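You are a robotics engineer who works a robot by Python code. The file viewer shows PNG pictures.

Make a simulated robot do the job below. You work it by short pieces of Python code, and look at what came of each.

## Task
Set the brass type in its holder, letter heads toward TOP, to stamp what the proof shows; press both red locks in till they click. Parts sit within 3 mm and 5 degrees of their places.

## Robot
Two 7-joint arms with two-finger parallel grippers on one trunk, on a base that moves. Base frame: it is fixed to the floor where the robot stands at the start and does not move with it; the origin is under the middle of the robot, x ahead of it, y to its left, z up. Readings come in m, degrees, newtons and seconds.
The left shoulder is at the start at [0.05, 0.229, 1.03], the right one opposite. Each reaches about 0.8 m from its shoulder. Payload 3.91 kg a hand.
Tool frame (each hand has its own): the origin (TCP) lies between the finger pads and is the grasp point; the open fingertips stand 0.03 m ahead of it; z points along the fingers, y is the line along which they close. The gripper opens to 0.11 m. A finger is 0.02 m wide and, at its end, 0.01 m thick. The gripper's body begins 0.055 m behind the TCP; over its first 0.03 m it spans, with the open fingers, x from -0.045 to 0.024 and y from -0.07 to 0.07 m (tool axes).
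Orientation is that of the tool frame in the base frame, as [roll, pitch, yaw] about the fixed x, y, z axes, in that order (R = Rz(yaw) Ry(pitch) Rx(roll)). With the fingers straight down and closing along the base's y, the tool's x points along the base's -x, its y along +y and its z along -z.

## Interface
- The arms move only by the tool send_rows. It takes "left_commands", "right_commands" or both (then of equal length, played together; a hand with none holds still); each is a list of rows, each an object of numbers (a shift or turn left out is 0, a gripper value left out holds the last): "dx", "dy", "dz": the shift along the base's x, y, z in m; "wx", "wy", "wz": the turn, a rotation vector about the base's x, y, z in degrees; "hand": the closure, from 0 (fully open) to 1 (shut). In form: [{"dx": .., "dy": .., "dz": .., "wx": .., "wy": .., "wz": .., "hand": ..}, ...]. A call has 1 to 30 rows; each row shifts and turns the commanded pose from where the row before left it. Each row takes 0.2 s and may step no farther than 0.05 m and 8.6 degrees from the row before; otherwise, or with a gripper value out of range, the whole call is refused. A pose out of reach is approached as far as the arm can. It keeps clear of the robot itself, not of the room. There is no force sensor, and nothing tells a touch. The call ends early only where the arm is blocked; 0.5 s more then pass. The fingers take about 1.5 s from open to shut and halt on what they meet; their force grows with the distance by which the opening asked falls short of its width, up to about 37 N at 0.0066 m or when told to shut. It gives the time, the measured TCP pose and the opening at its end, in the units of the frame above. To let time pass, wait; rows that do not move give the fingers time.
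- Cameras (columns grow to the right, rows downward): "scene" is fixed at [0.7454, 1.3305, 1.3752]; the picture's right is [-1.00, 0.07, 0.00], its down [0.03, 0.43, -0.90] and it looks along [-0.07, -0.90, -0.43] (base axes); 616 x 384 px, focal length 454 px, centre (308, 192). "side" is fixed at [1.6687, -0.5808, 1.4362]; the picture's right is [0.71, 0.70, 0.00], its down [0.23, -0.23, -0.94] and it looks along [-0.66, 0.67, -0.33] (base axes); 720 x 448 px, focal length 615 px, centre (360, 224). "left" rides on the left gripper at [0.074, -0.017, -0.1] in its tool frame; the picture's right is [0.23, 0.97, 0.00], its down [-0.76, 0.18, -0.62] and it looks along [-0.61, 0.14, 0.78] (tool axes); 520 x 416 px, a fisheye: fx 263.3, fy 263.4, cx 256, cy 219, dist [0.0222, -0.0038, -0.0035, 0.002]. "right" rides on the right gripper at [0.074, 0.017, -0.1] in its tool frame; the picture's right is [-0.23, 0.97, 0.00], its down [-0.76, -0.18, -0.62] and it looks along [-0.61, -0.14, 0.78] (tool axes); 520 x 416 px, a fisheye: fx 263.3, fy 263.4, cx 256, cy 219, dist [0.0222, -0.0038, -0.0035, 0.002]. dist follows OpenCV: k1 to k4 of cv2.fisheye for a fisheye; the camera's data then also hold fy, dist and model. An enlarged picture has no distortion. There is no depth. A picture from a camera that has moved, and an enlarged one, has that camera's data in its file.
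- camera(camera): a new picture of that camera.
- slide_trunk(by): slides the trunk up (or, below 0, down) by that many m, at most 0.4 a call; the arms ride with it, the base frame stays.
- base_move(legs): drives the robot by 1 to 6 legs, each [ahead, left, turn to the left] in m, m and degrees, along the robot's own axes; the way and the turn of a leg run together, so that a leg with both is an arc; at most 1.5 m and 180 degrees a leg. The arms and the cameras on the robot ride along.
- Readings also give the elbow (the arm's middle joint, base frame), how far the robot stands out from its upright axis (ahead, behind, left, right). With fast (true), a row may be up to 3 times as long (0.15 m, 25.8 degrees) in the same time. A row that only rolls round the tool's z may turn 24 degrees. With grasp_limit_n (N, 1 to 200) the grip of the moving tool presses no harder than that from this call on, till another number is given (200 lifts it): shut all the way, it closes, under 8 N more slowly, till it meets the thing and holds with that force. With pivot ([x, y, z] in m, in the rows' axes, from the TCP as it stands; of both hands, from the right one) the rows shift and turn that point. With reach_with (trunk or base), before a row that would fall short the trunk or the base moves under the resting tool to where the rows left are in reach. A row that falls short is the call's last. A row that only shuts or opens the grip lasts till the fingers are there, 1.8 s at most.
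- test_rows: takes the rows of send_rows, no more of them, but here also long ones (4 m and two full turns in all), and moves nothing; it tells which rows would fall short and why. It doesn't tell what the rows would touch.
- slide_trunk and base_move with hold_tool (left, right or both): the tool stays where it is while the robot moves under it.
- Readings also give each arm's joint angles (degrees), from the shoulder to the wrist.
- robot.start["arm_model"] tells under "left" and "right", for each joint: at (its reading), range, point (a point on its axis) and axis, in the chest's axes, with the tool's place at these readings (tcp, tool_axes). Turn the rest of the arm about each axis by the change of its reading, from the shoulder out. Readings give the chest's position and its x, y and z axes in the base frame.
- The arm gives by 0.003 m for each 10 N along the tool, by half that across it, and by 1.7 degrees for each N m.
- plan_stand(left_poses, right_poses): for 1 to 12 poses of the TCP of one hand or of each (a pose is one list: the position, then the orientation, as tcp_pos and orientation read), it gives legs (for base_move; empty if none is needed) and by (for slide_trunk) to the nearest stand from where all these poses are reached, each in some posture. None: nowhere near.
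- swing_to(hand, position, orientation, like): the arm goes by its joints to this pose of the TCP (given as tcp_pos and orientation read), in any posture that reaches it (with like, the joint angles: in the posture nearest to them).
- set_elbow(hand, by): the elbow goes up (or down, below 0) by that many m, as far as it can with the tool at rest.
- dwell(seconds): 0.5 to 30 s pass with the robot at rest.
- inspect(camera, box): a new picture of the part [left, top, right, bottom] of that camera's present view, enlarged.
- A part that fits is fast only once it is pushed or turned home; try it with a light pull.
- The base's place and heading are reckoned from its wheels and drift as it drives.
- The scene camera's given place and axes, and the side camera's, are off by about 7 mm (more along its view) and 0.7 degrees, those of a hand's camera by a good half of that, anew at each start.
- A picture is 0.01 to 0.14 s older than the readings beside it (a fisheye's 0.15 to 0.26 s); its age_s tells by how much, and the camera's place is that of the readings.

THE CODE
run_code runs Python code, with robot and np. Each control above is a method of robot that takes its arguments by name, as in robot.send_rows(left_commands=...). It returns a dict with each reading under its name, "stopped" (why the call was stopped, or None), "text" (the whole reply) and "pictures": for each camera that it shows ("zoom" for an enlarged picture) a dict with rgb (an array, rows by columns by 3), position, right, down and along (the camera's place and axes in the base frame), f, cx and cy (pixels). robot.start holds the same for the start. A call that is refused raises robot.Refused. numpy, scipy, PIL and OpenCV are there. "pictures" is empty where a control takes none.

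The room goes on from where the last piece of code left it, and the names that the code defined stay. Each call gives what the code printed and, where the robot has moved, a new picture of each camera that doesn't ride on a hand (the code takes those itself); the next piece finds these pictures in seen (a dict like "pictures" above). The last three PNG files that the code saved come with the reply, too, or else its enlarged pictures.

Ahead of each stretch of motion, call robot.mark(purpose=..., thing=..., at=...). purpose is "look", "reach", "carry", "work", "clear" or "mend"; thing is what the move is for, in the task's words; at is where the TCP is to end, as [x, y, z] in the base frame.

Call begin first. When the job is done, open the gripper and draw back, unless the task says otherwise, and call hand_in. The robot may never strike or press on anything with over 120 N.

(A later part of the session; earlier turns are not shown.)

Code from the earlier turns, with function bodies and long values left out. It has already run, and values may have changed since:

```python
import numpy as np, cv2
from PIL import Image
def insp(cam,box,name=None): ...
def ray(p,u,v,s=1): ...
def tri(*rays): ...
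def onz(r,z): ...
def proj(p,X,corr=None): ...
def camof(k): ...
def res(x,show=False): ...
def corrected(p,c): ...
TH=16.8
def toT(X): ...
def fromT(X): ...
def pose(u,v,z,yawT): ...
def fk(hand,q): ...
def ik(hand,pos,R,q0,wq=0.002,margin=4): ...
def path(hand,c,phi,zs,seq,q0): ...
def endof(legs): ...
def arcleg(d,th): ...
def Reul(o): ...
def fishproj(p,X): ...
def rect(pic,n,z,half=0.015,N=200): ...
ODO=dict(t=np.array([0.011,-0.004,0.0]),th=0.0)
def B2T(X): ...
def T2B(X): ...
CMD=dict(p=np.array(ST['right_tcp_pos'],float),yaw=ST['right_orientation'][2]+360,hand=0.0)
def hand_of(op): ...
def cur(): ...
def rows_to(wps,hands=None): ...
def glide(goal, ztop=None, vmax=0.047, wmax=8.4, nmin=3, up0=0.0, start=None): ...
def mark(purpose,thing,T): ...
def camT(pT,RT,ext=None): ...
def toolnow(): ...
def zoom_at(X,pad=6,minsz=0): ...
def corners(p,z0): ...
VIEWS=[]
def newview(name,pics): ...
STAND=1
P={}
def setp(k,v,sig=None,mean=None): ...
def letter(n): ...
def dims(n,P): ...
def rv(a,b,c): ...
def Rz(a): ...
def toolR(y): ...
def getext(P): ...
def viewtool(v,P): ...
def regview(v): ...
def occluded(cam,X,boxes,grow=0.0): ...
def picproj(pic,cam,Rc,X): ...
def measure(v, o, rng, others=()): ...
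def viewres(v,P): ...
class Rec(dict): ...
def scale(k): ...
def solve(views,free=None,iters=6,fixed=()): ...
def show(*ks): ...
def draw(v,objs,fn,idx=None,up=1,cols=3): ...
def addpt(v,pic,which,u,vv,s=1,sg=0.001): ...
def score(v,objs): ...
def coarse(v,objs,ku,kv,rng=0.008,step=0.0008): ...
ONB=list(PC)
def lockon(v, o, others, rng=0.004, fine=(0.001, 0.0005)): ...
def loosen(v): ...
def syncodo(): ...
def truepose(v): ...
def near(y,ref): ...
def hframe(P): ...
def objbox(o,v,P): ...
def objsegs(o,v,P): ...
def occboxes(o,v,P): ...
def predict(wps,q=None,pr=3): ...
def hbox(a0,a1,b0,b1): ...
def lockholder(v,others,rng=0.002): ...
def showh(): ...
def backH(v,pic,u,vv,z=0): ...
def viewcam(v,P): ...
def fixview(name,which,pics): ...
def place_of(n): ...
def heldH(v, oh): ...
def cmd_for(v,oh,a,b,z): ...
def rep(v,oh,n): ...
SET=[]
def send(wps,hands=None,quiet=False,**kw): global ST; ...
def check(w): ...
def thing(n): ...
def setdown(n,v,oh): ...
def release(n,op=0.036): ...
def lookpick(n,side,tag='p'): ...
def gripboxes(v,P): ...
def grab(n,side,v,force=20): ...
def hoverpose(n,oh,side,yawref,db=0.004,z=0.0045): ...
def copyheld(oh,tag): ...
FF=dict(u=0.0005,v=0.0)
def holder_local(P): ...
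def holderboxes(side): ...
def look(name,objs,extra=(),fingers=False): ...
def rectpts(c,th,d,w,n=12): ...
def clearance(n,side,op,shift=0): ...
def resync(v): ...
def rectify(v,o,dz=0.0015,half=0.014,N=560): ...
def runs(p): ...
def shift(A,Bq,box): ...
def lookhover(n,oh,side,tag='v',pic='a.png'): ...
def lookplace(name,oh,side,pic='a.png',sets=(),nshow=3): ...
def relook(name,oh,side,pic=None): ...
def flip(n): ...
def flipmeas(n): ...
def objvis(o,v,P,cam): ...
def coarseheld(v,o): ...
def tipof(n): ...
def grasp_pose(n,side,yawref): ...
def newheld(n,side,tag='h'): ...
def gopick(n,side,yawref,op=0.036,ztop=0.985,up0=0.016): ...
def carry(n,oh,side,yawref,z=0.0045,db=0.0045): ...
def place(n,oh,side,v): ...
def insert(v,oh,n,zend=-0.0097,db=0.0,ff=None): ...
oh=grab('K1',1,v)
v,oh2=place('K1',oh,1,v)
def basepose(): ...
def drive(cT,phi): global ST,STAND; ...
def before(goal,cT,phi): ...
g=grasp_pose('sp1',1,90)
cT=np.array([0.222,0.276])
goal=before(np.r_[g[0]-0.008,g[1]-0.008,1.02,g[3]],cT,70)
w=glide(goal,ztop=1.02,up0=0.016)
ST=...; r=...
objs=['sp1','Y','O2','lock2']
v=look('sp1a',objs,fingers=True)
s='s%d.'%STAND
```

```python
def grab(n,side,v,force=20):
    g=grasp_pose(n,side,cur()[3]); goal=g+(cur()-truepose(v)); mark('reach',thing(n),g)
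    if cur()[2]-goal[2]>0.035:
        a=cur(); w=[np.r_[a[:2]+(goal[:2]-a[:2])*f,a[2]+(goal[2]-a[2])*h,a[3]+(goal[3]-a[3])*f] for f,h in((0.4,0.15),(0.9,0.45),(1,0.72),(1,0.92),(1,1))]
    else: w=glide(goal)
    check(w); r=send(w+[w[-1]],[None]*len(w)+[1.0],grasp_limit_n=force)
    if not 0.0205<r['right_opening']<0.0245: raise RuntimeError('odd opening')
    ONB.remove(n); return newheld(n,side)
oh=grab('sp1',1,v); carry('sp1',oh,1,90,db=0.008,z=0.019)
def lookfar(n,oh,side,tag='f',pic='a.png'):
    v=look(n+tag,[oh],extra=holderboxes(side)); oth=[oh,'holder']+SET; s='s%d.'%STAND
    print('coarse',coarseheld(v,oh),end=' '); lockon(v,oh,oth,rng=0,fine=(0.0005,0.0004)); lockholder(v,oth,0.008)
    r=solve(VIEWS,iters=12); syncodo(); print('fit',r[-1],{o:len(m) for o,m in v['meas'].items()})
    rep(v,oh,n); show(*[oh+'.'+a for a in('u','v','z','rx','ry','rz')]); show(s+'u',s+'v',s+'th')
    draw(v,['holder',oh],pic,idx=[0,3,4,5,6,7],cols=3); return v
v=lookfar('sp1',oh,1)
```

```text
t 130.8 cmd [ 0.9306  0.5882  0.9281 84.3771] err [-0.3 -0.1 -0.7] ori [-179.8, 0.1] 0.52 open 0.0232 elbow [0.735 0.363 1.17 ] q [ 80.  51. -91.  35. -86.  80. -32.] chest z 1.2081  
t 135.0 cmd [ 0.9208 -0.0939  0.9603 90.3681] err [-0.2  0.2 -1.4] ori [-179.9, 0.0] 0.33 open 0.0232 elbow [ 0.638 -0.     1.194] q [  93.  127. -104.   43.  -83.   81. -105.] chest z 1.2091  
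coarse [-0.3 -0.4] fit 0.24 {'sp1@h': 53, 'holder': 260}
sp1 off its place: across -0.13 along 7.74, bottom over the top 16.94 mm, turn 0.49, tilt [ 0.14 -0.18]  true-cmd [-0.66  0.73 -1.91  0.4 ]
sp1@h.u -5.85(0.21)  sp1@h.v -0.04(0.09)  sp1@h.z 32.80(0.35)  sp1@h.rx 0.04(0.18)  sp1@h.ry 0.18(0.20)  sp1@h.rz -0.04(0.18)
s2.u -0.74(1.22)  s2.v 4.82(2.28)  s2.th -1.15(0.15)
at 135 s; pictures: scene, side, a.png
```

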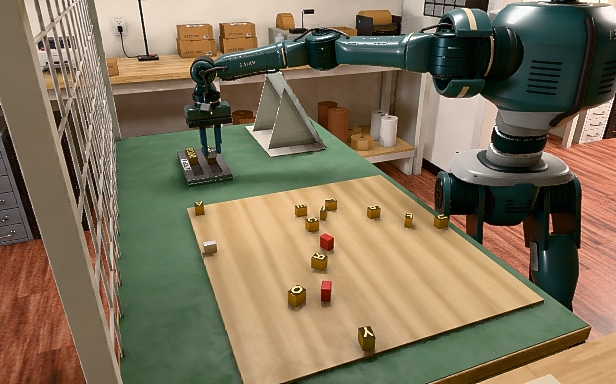

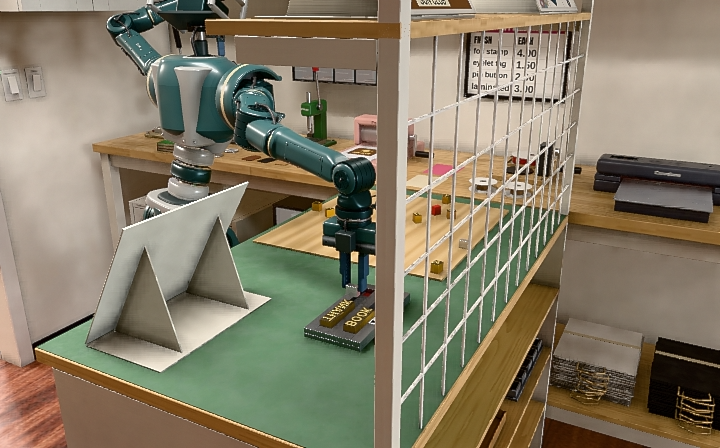

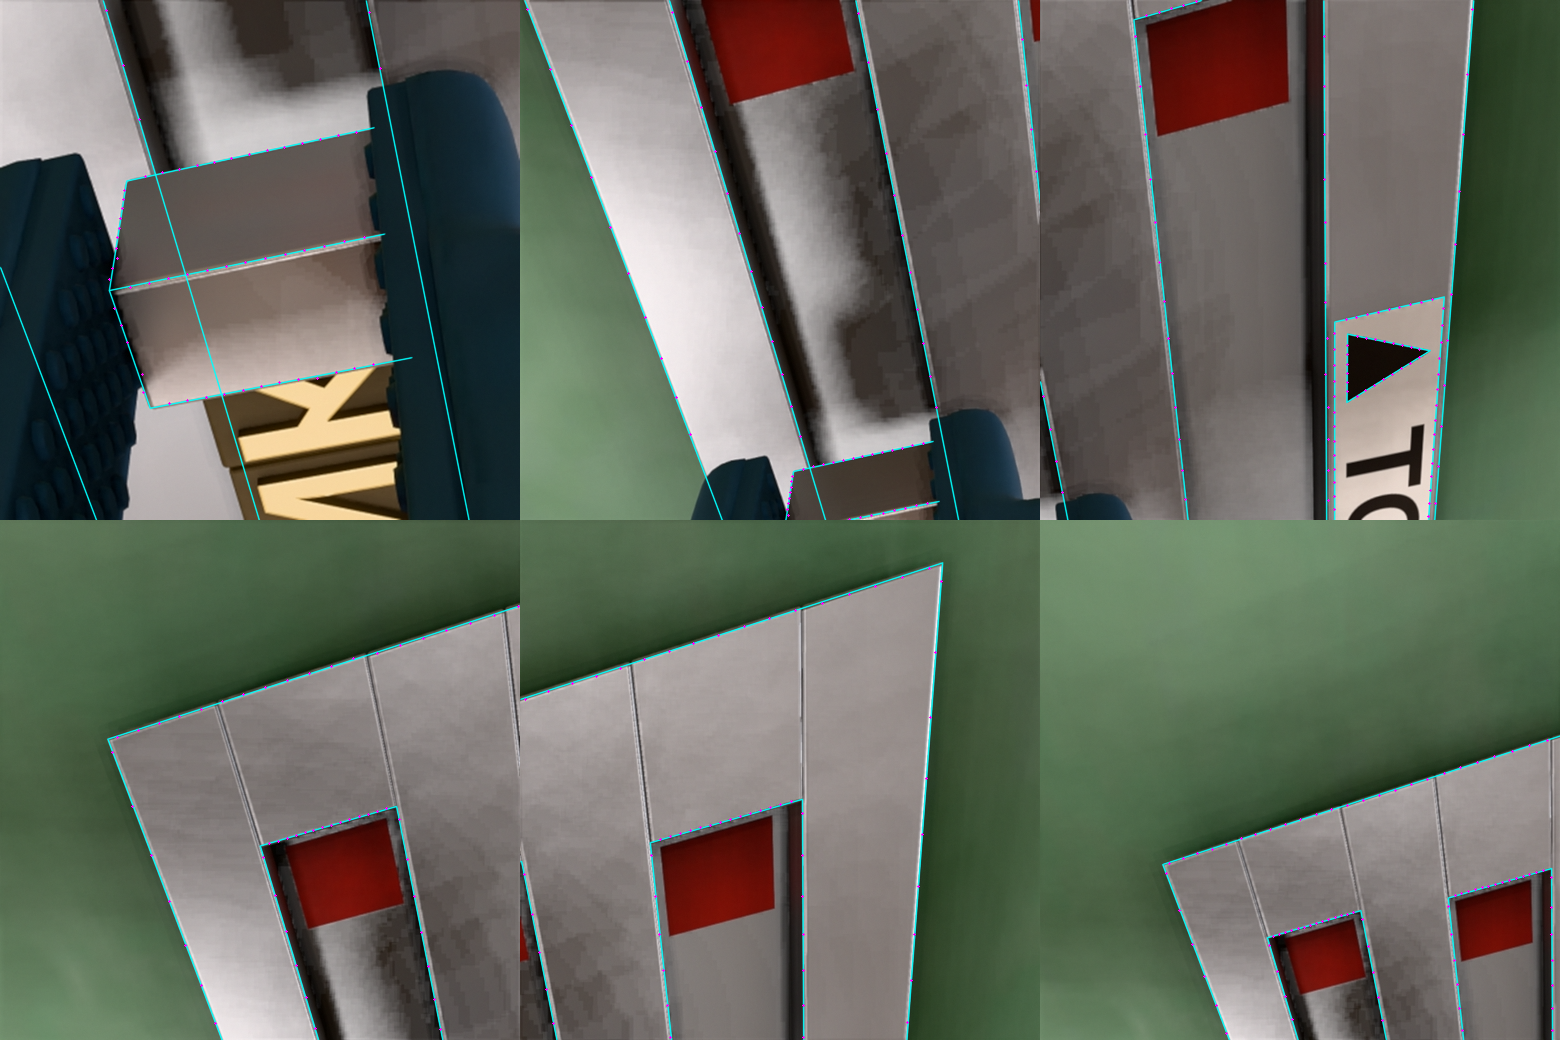

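```python
def tohover(n,oh,side,v,db=0.004,z=0.0032):
    a,b=place_of(n); send(glide(cmd_for(v,oh,a,b+db,z))); return relook(n+'u',oh,side)
v=tohover('sp1',oh,1,v); v,oh2=place('sp1',oh,1,v); showh()
```

```text
t 135.8 cmd [ 0.9216 -0.098   0.9466 89.9333] err [-0.2  0.3 -0.8] ori [-179.9, 0.0] 0.12 open 0.0232 elbow [0.645 0.004 1.185] q [  96.  126. -107.   40.  -83.   80. -106.] chest z 1.2091  
fit 0.26 sp1 off its place: across -0.71 along 3.70, bottom over the top 5.42 mm, turn -0.11, tilt [ 0.14 -0.25]  true-cmd [-1.3   0.38  0.32  0.28]
t 136.7 cmd [ 0.9224 -0.0991  0.9435 90.0478] err [-1.2  0.6 -0.7] ori [-179.9, 0.1] 0.21 open 0.0232 elbow [0.645 0.005 1.186] q [  96.  125. -107.   40.  -83.   80. -106.] chest z 1.2091  
fit 0.3 sp1 off its place: across 0.51 along 2.91, bottom over the top 0.73 mm, turn -0.09, tilt [ 0.18 -0.26]  true-cmd [-0.89  0.69 -1.35  0.19]
t 138.2 cmd [ 0.922  -0.1022  0.9331 90.1357] err [-1.2  0.4  0.3] ori [-179.9, -0.1] 0.52 open 0.0232 elbow [0.647 0.005 1.178] q [  98.  125. -109.   37.  -83.   79. -108.] chest z 1.2091  
fit 0.35 sp1 off its place: across -0.25 along -0.24, bottom over the top -9.80 mm, turn 0.40, tilt [ 0.14 -0.32]  true-cmd [-1.32  0.59 -1.29  0.54]
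sp1@h2.u -5.93(0.17)  sp1@h2.v -0.01(0.08)  sp1@h2.z 32.95(0.34)  sp1@h2.rx -0.02(0.18)  sp1@h2.ry 0.21(0.13)  sp1@h2.rz -0.10(0.18)
holder.u 944.58(0.02)  holder.v -115.60(0.01)  holder.z 898.80(0.03)  holder.th 0.37(0.02)
HW 55.84(0.14)  HLh 107.69(0.26)  Hsw 36.21(0.09)  Hsi 10.98(0.03)  Hl1 85.80(0.21)  Hl2 88.25(0.21)  Ha0 37.61(0.09)  Ha1 54.64(0.13)  Hb0 -40.04(0.10)  Hb1 40.07(0.10)
at 138 s; pictures: scene, side, b.png
```

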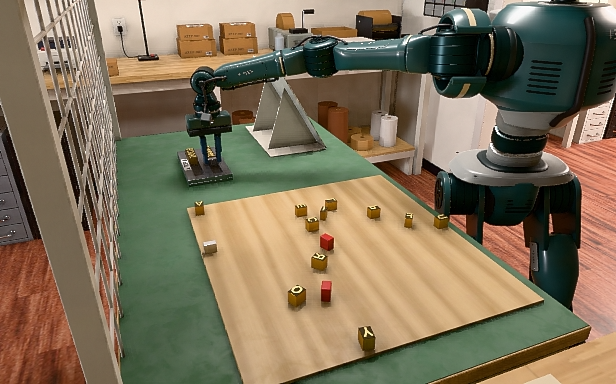

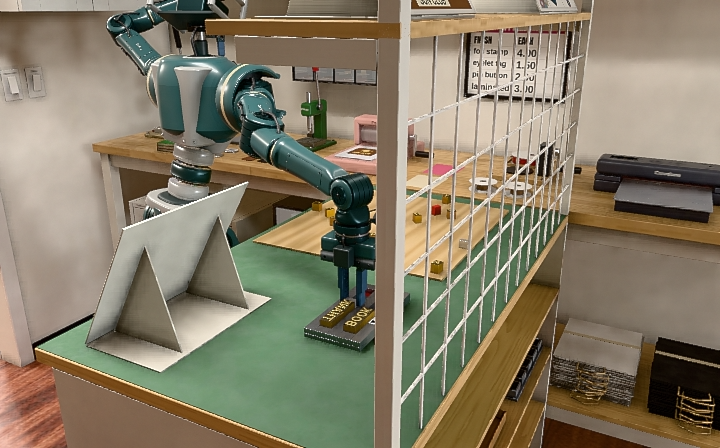

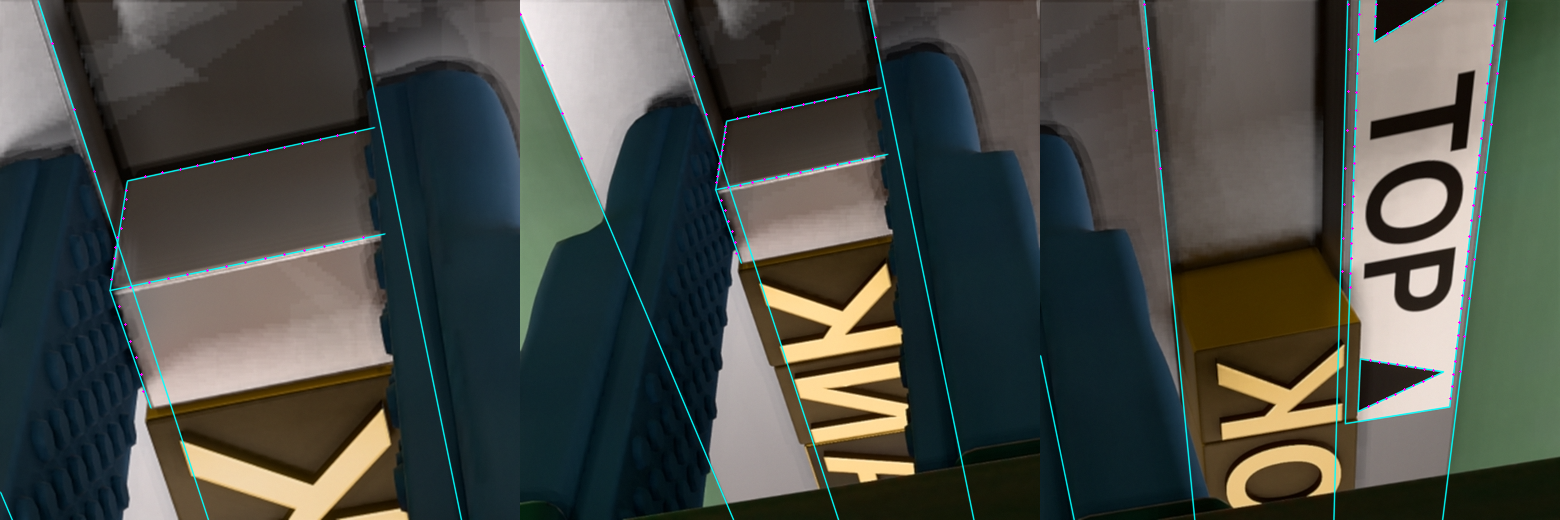

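```python
setdown('sp1',v,oh2); resync(v); release('sp1'); v=gopick('Y',1,170)
```

```text
t 138.8 cmd [ 0.9207 -0.1016  0.9318 90.1357] err [ 0.1 -0.3  1.6] ori [-179.9, -0.1] 0.52 open 0.0361 elbow [0.647 0.005 1.178] q [  98.  125. -109.   37.  -83.   79. -108.] chest z 1.2091  
t 143.3 cmd [  0.8376   0.6309   0.9527 169.6687] err [ 1.6 -0.6  1.8] ori [-180.0, 0.2] 0.29 open 0.0361 elbow [0.746 0.349 1.185] q [ 83.  54. -91.  60. -90.  82. -94.] chest z 1.2097  
fit 0.29 ['Y', 'lock2'] pts 70 grasp-true [ -0.52   0.64 -24.13  -0.17] true-cmd [ 0.59 -0.36  0.18  0.25]
wY 18.17(0.04)  d 23.78(0.03)  h 21.50(0.04)  zb 885.70(0.28)  ex -6.63(0.16)  ey 1.55(0.11)  ez 3.66(0.26)  erx 0.34(0.02)  ery 0.44(0.02)  erz 0.19(0.06)
at 143 s; pictures: scene, side, p.png
```

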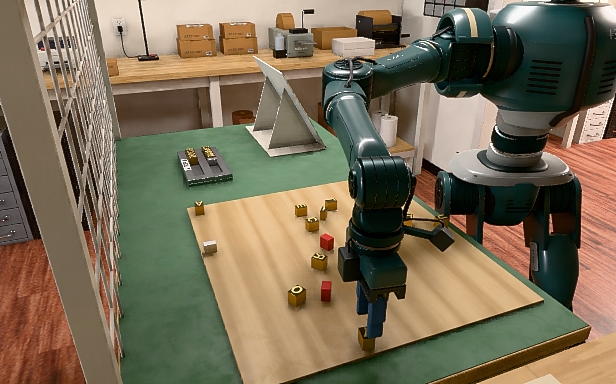

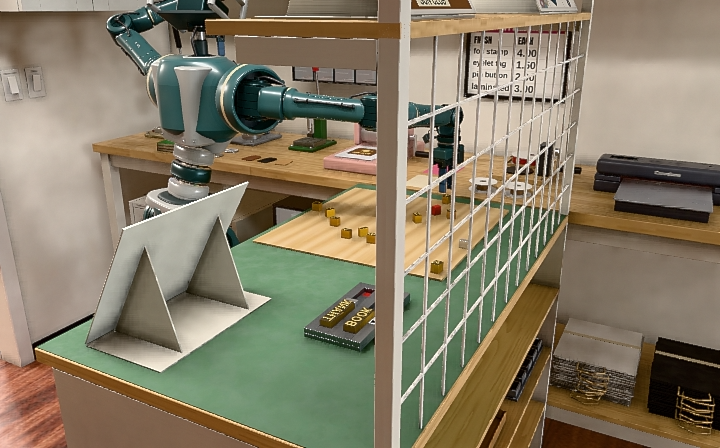

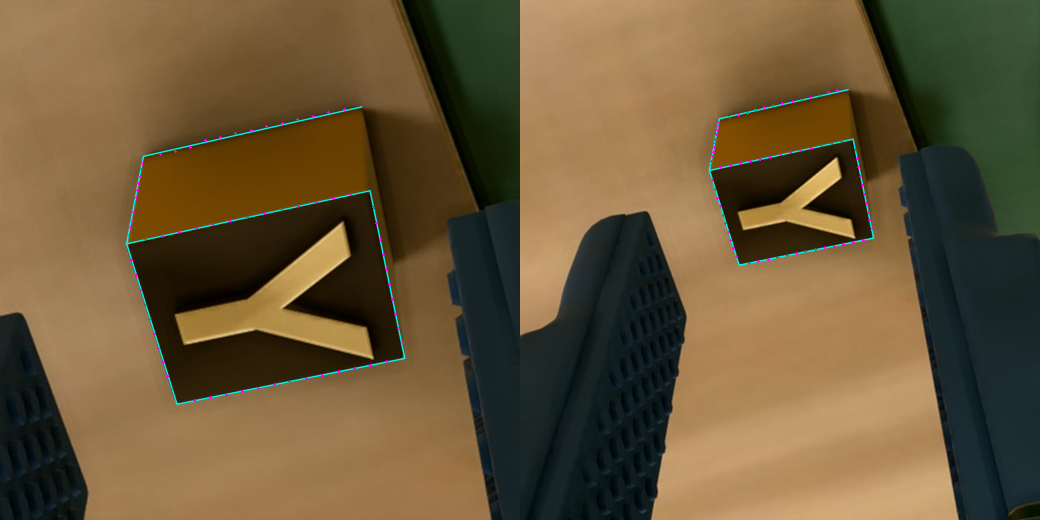

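```python
FF['v']=0.0001
oh=grab('Y',1,v); carry('Y',oh,1,90,db=0.005); v=lookhover('Y',oh,1); v,oh2=place('Y',oh,1,v)
```

```text
t 145.1 cmd [  0.8376   0.6309   0.9287 169.4859] err [-0.8 -0.3  2.5] ori [-179.9, 0.2] 0.46 open 0.0234 elbow [0.742 0.352 1.176] q [ 80.  53. -91.  59. -90.  80. -94.] chest z 1.2097  
t 149.3 cmd [ 0.9208 -0.0839  0.9464 90.3622] err [ 0.4 -1.7  0.5] ori [179.9, 0.3] 0.28 open 0.0234 elbow [ 0.636 -0.002  1.193] q [  95.  127. -106.   45.  -83.   79. -103.] chest z 1.2117  
coarse [0.45 0.  ] fit 0.21 {'Y@h': 45, 'holder': 237}
Y off its place: across 0.43 along 4.24, bottom over the top 4.35 mm, turn 0.13, tilt [-0.02  0.1 ]  true-cmd [ 0.11 -0.73  0.85  0.25]
Y@h.u -2.52(0.22)  Y@h.v 0.27(0.10)  Y@h.z 33.18(0.42)  Y@h.rx 0.04(0.17)  Y@h.ry 0.08(0.13)  Y@h.rz 0.11(0.17)
t 150.8 cmd [ 0.9206 -0.088   0.9323 90.228 ] err [0.5 0.5 1.5] ori [179.9, 0.3] 0.41 open 0.0234 elbow [ 0.64  -0.001  1.186] q [  97.  126. -109.   43.  -83.   78. -104.] chest z 1.2117  
fit 0.25 Y off its place: across 0.11 along 1.41, bottom over the top -9.43 mm, turn 0.13, tilt [-0.    0.31]  true-cmd [-0.06  0.67  1.13  0.36]
Y@h2.u -2.56(0.16)  Y@h2.v 0.26(0.08)  Y@h2.z 33.20(0.34)  Y@h2.rx 0.04(0.17)  Y@h2.ry -0.09(0.12)  Y@h2.rz 0.09(0.17)
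at 151 s; pictures: scene, side, a.png, b.png
```

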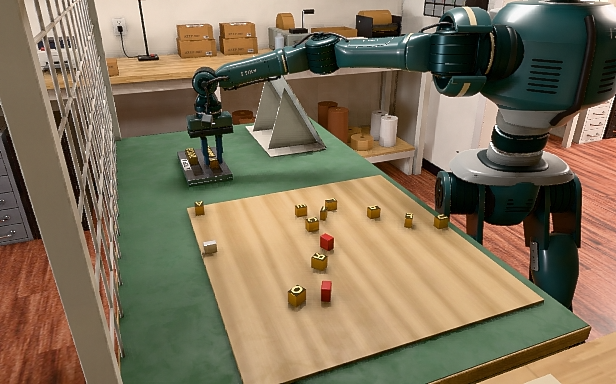

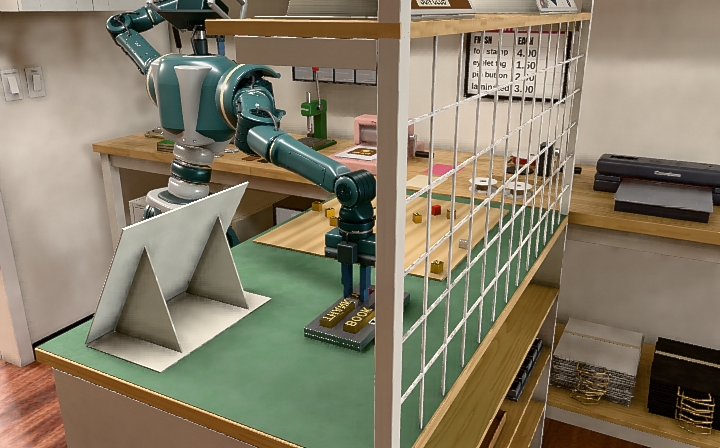

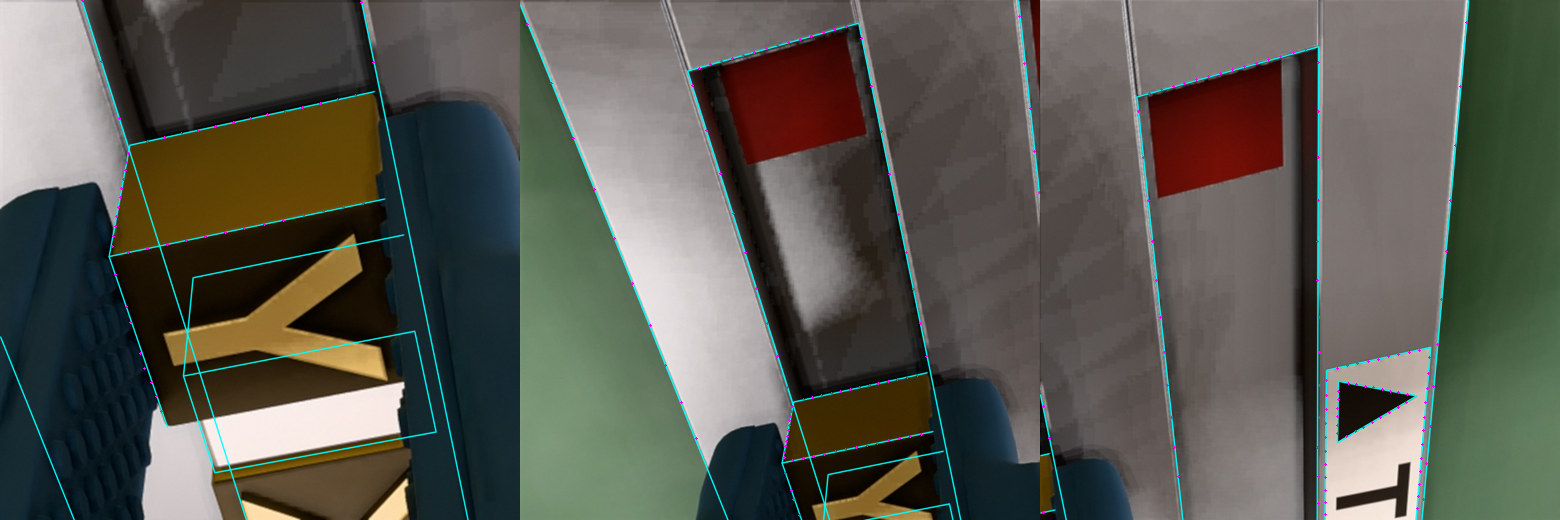

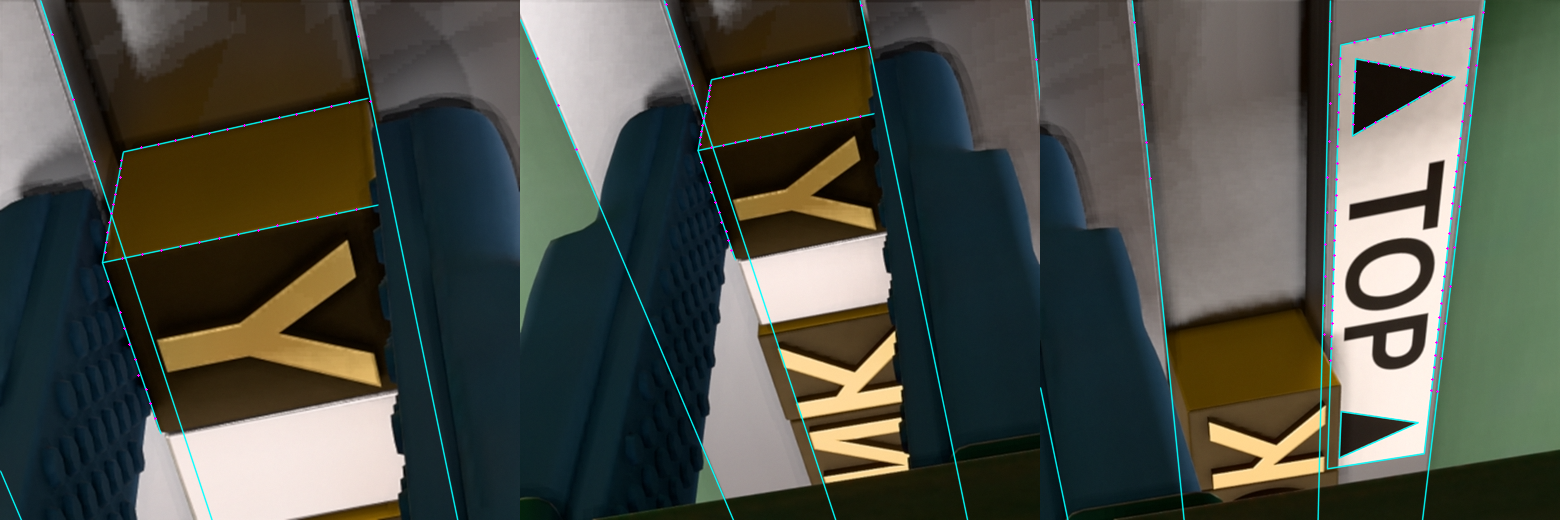

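```python
a,b=place_of('Y'); now=heldH(v,oh2)[0]; mark('carry','brass type Y',cur()); send([cmd_for(v,oh2,now[0],b,-0.0097)]); v=lookplace('Yy',oh2,1,pic=None)
if abs(heldH(v,oh2)[0][1]-b)<0.0008:
    setdown('Y',v,oh2); resync(v); release('Y'); flip('O2'); flipmeas('O2'); print(clearance('O2',1,0.036)); v=gopick('O2',1,120)
```

```text
t 151.1 cmd [ 0.9206 -0.0894  0.9321 90.0997] err [0.5 1.9 1.7] ori [-180.0, 0.3] 0.64 open 0.0234 elbow [0.64  0.002 1.186] q [  97.  126. -109.   43.  -83.   78. -104.] chest z 1.2117  
fit 0.22 Y off its place: across 0.08 along 1.41, bottom over the top -9.46 mm, turn 0.11, tilt [0.03 0.29]  true-cmd [-0.07  2.08  1.39  0.47]
Y@h2.u -2.57(0.16)  Y@h2.v 0.26(0.08)  Y@h2.z 33.21(0.34)  Y@h2.rx 0.04(0.17)  Y@h2.ry -0.09(0.12)  Y@h2.rz 0.10(0.17)
at 151 s; pictures: scene, side, 494_zoom.png, 495_zoom.png, 496_zoom.png
```

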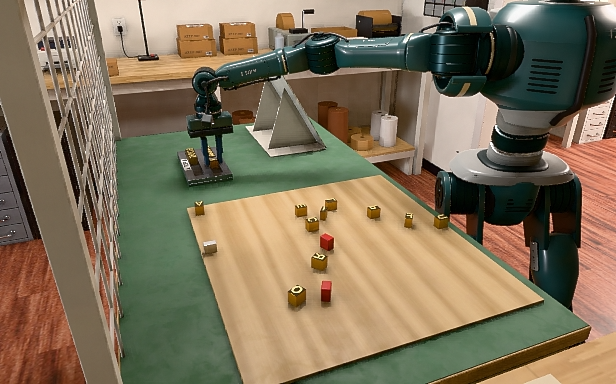

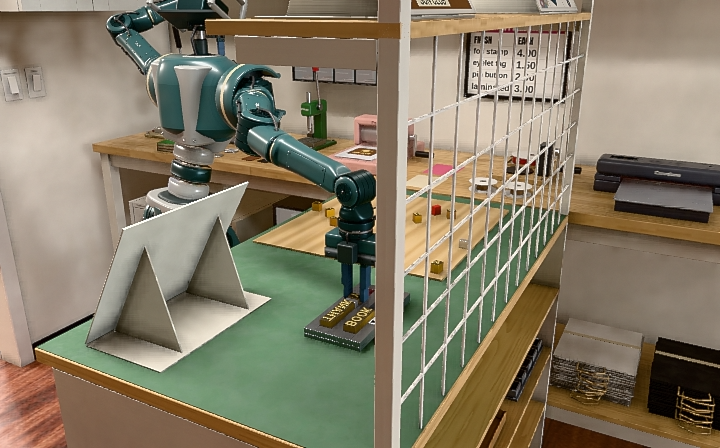

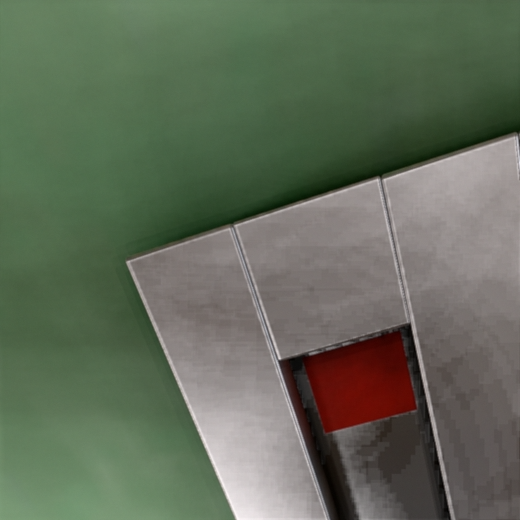

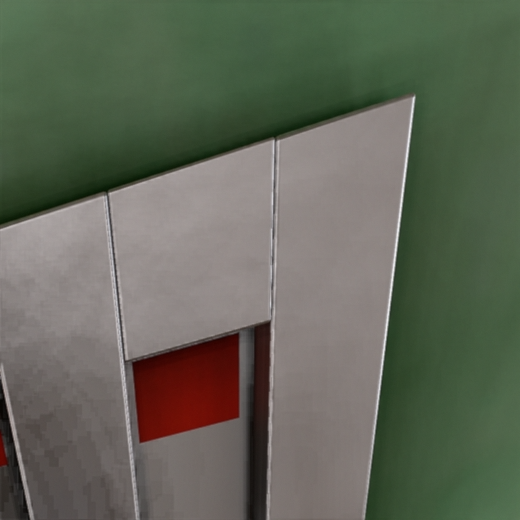

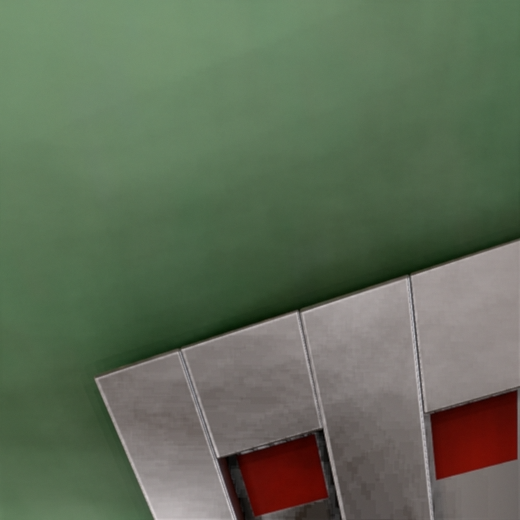

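```python
ST=robot.dwell(seconds=0.5); print(ST['clock'],Rz(-TH)@(np.array(ST['right_tcp_pos'])-CMD['p'])*1e3); v=lookplace('Yz',oh2,1,pic='b.png')
```

```text
151.6 [1.2254 1.3029 2.1272]
fit 0.24 Y off its place: across -0.01 along 1.07, bottom over the top -9.44 mm, turn 0.13, tilt [0.02 0.19]  true-cmd [-0.16  1.69  1.46  0.49]
Y@h2.u -2.59(0.16)  Y@h2.v 0.27(0.08)  Y@h2.z 33.26(0.34)  Y@h2.rx 0.01(0.18)  Y@h2.ry -0.08(0.12)  Y@h2.rz 0.10(0.17)
at 152 s; pictures: scene, side, b.png
```

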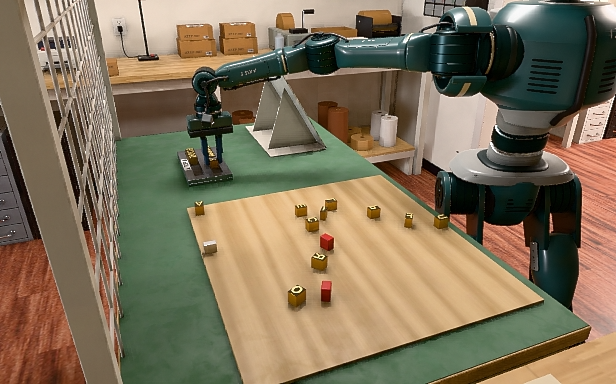

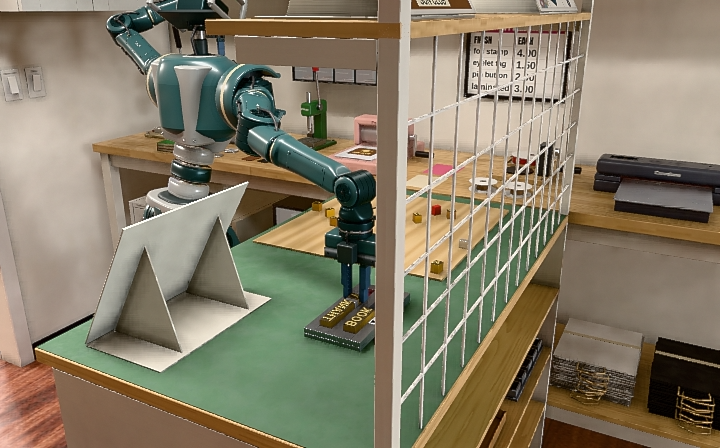

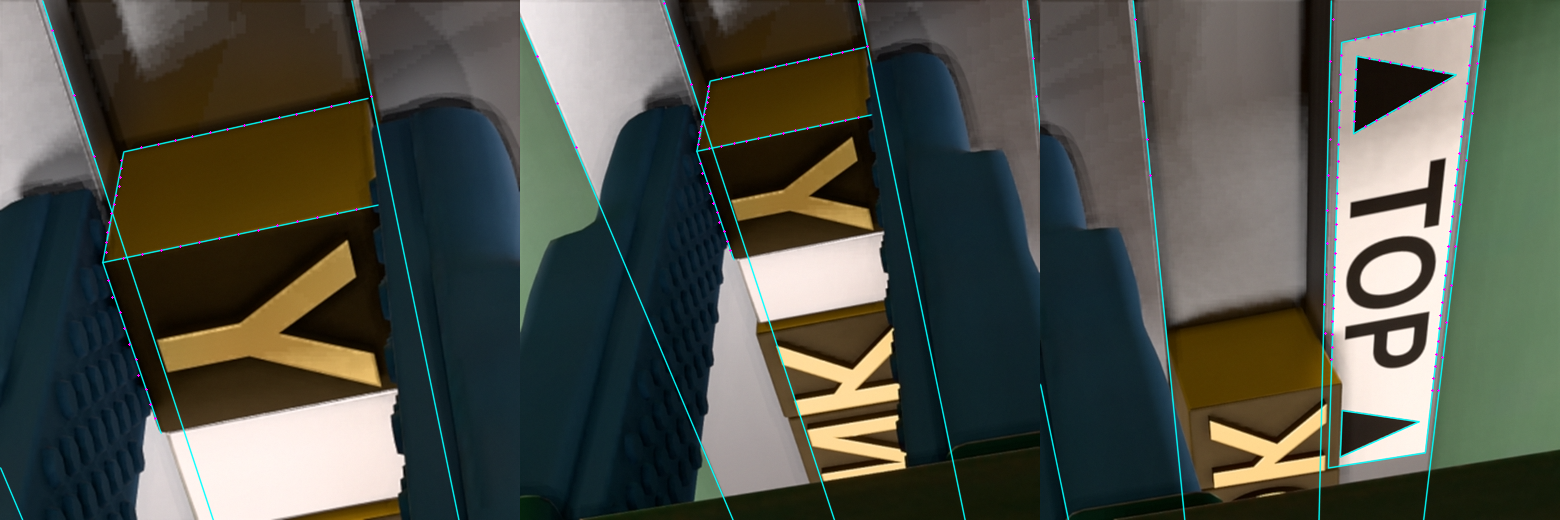

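```python
def insert(v,oh,n,zend=-0.0095,db=0.0,ff=None):
    a,b=place_of(n); b+=db+FF['v']; now,_=heldH(v,oh); e=now[1]-b; ff=FF['u'] if ff is None else ff
    st=[(0.95,max(now[2]*0.6,min(now[2],0.0012)),0.5),(0.85,0.0005,0.7),(0.55,-0.0025,0.9),(0.1,-0.005,1),(0,-0.007,1),(0,zend,1),(0,zend,1)]
    return send([cmd_for(v,oh,a+ff*g,b+e*f,z) for f,z,g in st])
FF['v']=-0.0002
setdown('Y',v,oh2); release('Y'); flip('O2'); flipmeas('O2'); print(clearance('O2',1,0.036)); v=gopick('O2',1,120)
```

```text
t 152.4 cmd [ 0.9206 -0.0894  0.9321 90.0997] err [-0.1 -0.5  0. ] ori [-180.0, 0.2] 0.54 open 0.0363 elbow [0.64  0.001 1.185] q [  97.  126. -109.   43.  -83.   78. -104.] chest z 1.2117  
[(np.float64(12.9), 'lock2'), (np.float64(46.1), 'lock2')]
t 156.3 cmd [  0.8991   0.5066   0.9527 118.0734] err [0.3 0.2 0.3] ori [-179.5, 0.1] 0.47 open 0.0363 elbow [0.762 0.243 1.192] q [ 82.  74. -92.  70. -89.  80. -52.] chest z 1.2101  
fit 0.24 ['O2', 'lock2', 'R'] pts 70 grasp-true [ -0.81   0.36 -24.34  -0.66] true-cmd [ 0.64 -0.12  0.3   0.48]
wO 19.25(0.03)  d 23.78(0.02)  h 21.51(0.04)  zb 885.71(0.27)  ex -6.67(0.16)  ey 1.50(0.10)  ez 3.62(0.26)  erx 0.33(0.02)  ery 0.44(0.02)  erz 0.18(0.06)
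at 156 s; pictures: scene, side, p.png
```

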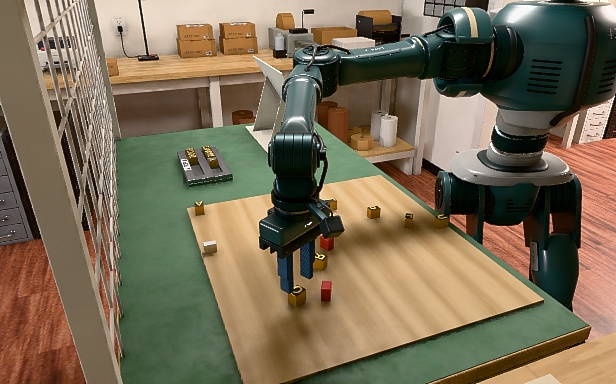

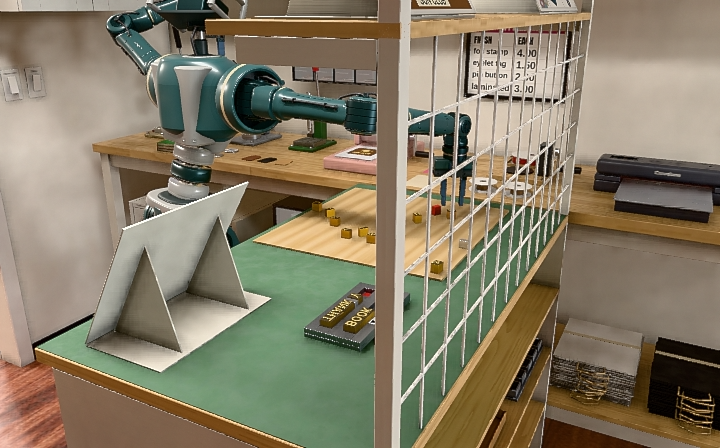

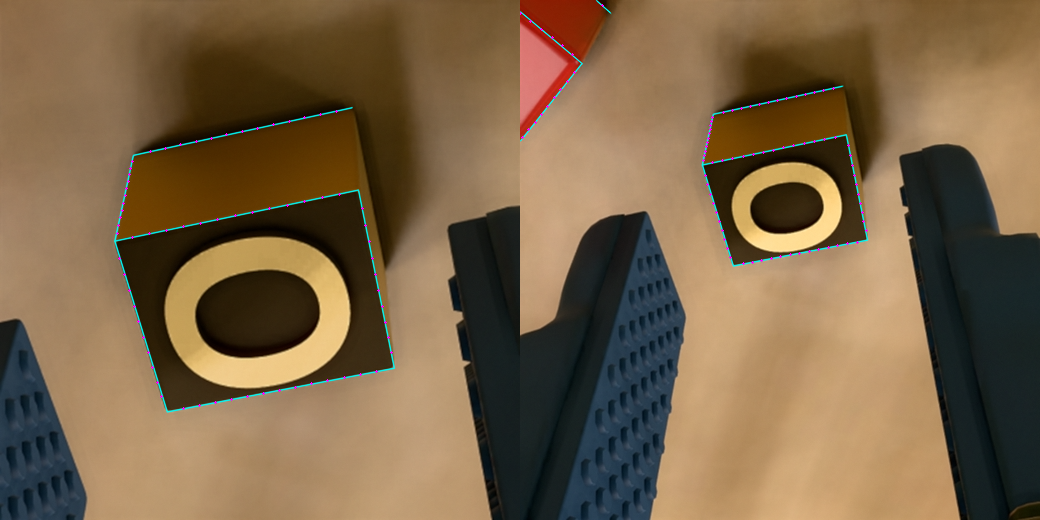

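```python
print(VIEWS[-1]['pics'][1]['f']); draw(v,['lock2'],'c.png',idx=[1],up=2)
oh=grab('O2',1,v); carry('O2',oh,1,90,db=0.0055); v=lookhover('O2',oh,1); v,oh2=place('O2',oh,1,v); show('wlock','dl','hl')
```

```text
1330.3
t 158.0 cmd [  0.8991   0.5068   0.9287 117.3892] err [ 0.4 -0.1 -0.3] ori [-179.7, 0.0] 0.23 open 0.0235 elbow [0.763 0.251 1.19 ] q [ 79.  73. -93.  69. -88.  77. -52.] chest z 1.2101  
t 161.6 cmd [ 0.9206 -0.065   0.9466 90.3737] err [-1.4 -0.5  0. ] ori [-179.7, 0.2] 0.55 open 0.0235 elbow [ 0.629 -0.005  1.194] q [  94.  128. -106.   52.  -85.   79.  -98.] chest z 1.2106  
coarse [ 0.15 -0.4 ] fit 0.17 {'O2@h': 58, 'holder': 193}
O2 off its place: across -1.29 along 6.34, bottom over the top 5.82 mm, turn 0.45, tilt [0.16 0.18]  true-cmd [-1.4   1.25  1.75  0.53]
O2@h.u -2.23(0.15)  O2@h.v 0.16(0.07)  O2@h.z 32.66(0.26)  O2@h.rx 0.03(0.17)  O2@h.ry 0.07(0.11)  O2@h.rz 0.08(0.17)
t 162.3 cmd [ 0.922  -0.0669  0.9432 89.9202] err [-1.1  2.9  0. ] ori [-179.6, 0.1] 0.4 open 0.0235 elbow [ 0.635 -0.002  1.192] q [  95.  128. -106.   50.  -84.   79.  -98.] chest z 1.2106  
fit 0.17 O2 off its place: across 0.24 along 4.33, bottom over the top 1.28 mm, turn -0.15, tilt [0.27 0.1 ]  true-cmd [-1.12  1.09  0.63  0.38]
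t 163.8 cmd [ 0.9218 -0.0714  0.9324 90.0735] err [-1.4  0.8  0.6] ori [-179.8, 0.2] 0.34 open 0.0235 elbow [ 0.636 -0.002  1.186] q [  97.  127. -108.   48.  -84.   78. -100.] chest z 1.2106  
fit 0.23 O2 off its place: across -0.31 along -0.42, bottom over the top -9.50 mm, turn -0.08, tilt [0.27 0.03]  true-cmd [-1.53  0.88  0.77  0.3 ]
O2@h2.u -2.31(0.16)  O2@h2.v 0.18(0.08)  O2@h2.z 32.79(0.34)  O2@h2.rx -0.00(0.18)  O2@h2.ry 0.03(0.12)  O2@h2.rz 0.08(0.17)
wlock 14.45(0.04)  dl 22.83(0.05)  hl 25.08(0.09)
at 164 s; pictures: scene, side, c.png, a.png, b.png
```

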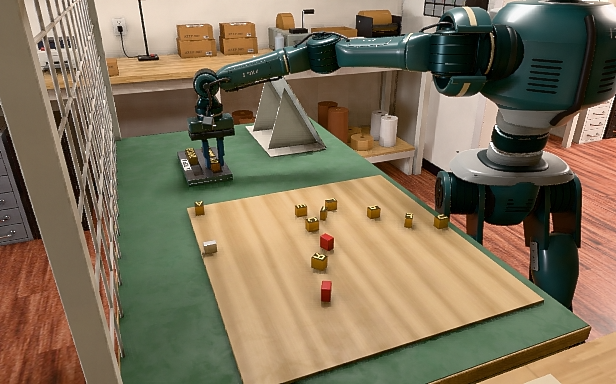

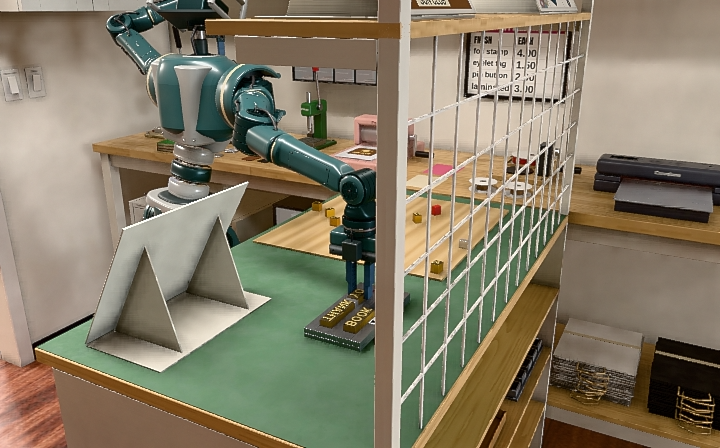

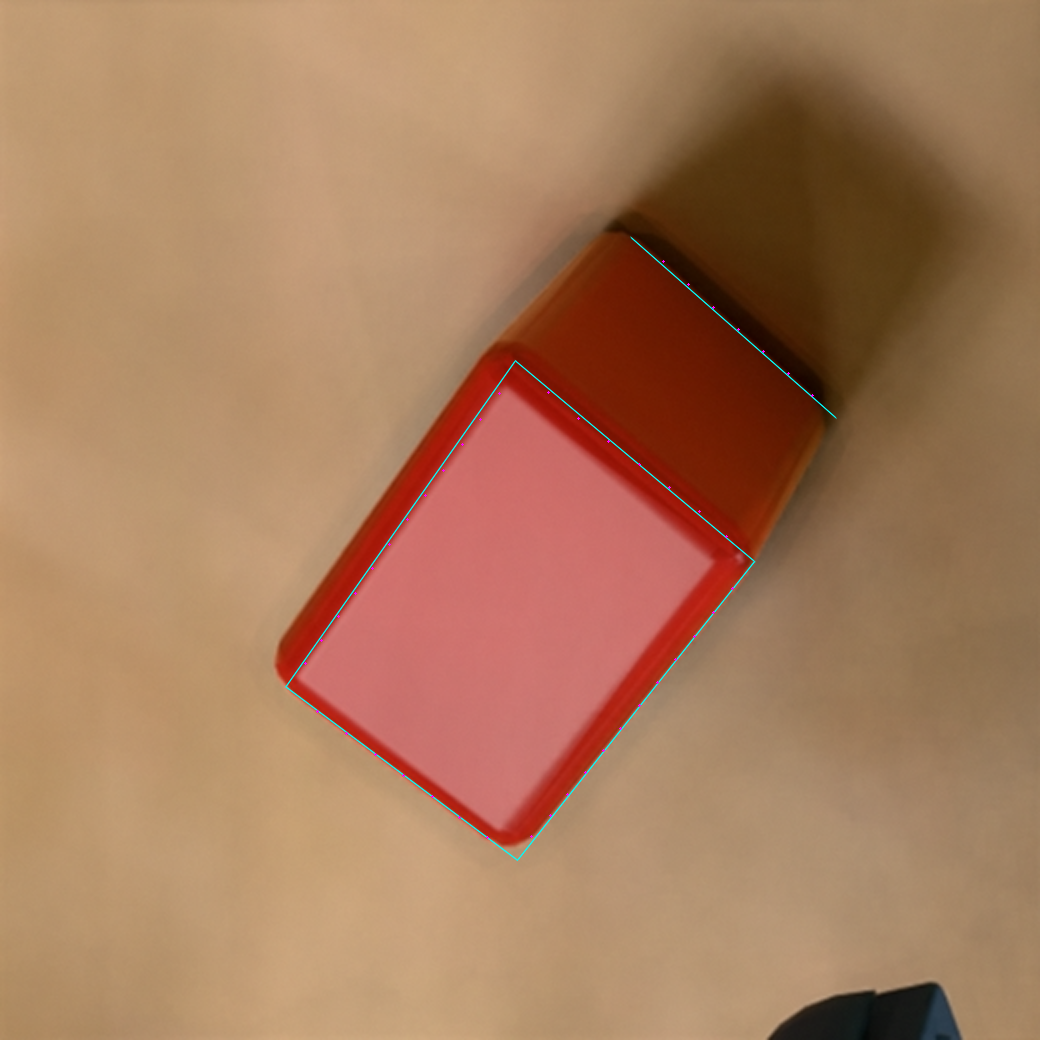

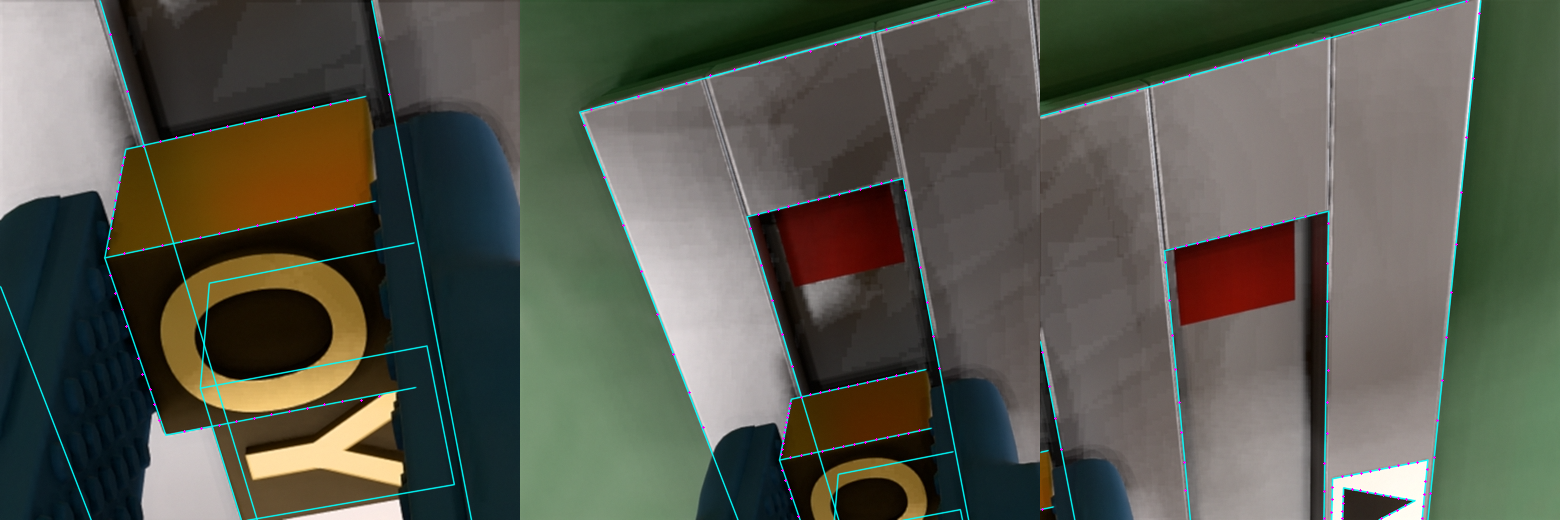

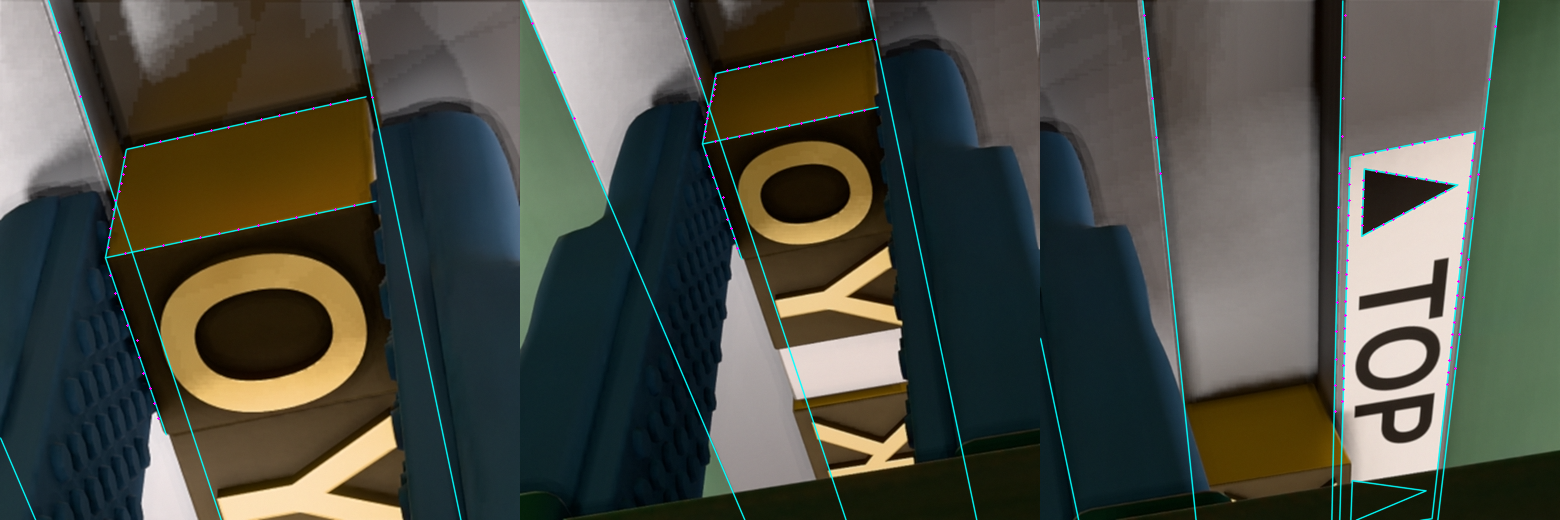

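```python
setdown('O2',v,oh2); resync(v); release('O2')
for q in VIEWS:
    for k in ('lock1','lock2'):
        if q['name']!='S0': q['meas'].pop(k,None)
if abs(P['sp2.th'])>90: flip('sp2'); flipmeas('sp2')
g=grasp_pose('sp2',1,90); cT=np.array([0.222,0.171]); print(basepose()); goal=before(np.r_[g[0]-0.004,g[1]-0.004,0.982,g[3]],cT,basepose()[1]); print(g,goal)
w=glide(goal,ztop=0.986,up0=0.016); check(w); mark('reach','silver spacer',g); send(w)
r=drive(cT,basepose()[1]); CMD['p']=np.array(ST['right_tcp_pos'])
objs=['sp2']
v=look('sp2a',objs,fingers=True); s='s%d.'%STAND
print(coarse(v,objs,s+'u',s+'v',0.01,0.001)); draw(v,objs,'a.png')
c=robot.camera(camera='right'); Image.fromarray(c['pictures']['right']['rgb']).save('b.png')
```

```text
t 164.4 cmd [ 0.9203 -0.0706  0.9331 90.0735] err [ 0.1 -0.1 -0.1] ori [-179.8, 0.2] 0.34 open 0.0367 elbow [ 0.636 -0.002  1.186] q [  96.  127. -108.   48.  -84.   78. -100.] chest z 1.2106  
(array([0.2201, 0.2783]), np.float64(69.81690826369396))
[ 1.0053  0.3132  0.9282 86.8539] [ 0.9993  0.4165  0.982  86.8539]
t 167.7 cmd [ 0.9993  0.4165  0.982  86.8539] err [ 1.5 -0.3 -1.5] ori [-179.7, -0.1] 0.16 open 0.0367 elbow [0.762 0.237 1.202] q [ 83.  76. -90.  47. -87.  84. -46.] chest z 1.2125  
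leg [-0.10003230697250852, -0.038845189506567776, 0.0]
None {} (array([0.2235, 0.1742]), np.float64(69.51690826369396)) [ 1.0035  0.3083  0.982  86.5539] [-0.3811  0.2557 -0.8   ] [-179.8, 0.0, 105.2]
[-0. -1.]
at 169 s; pictures: scene, side, a.png, b.png
```

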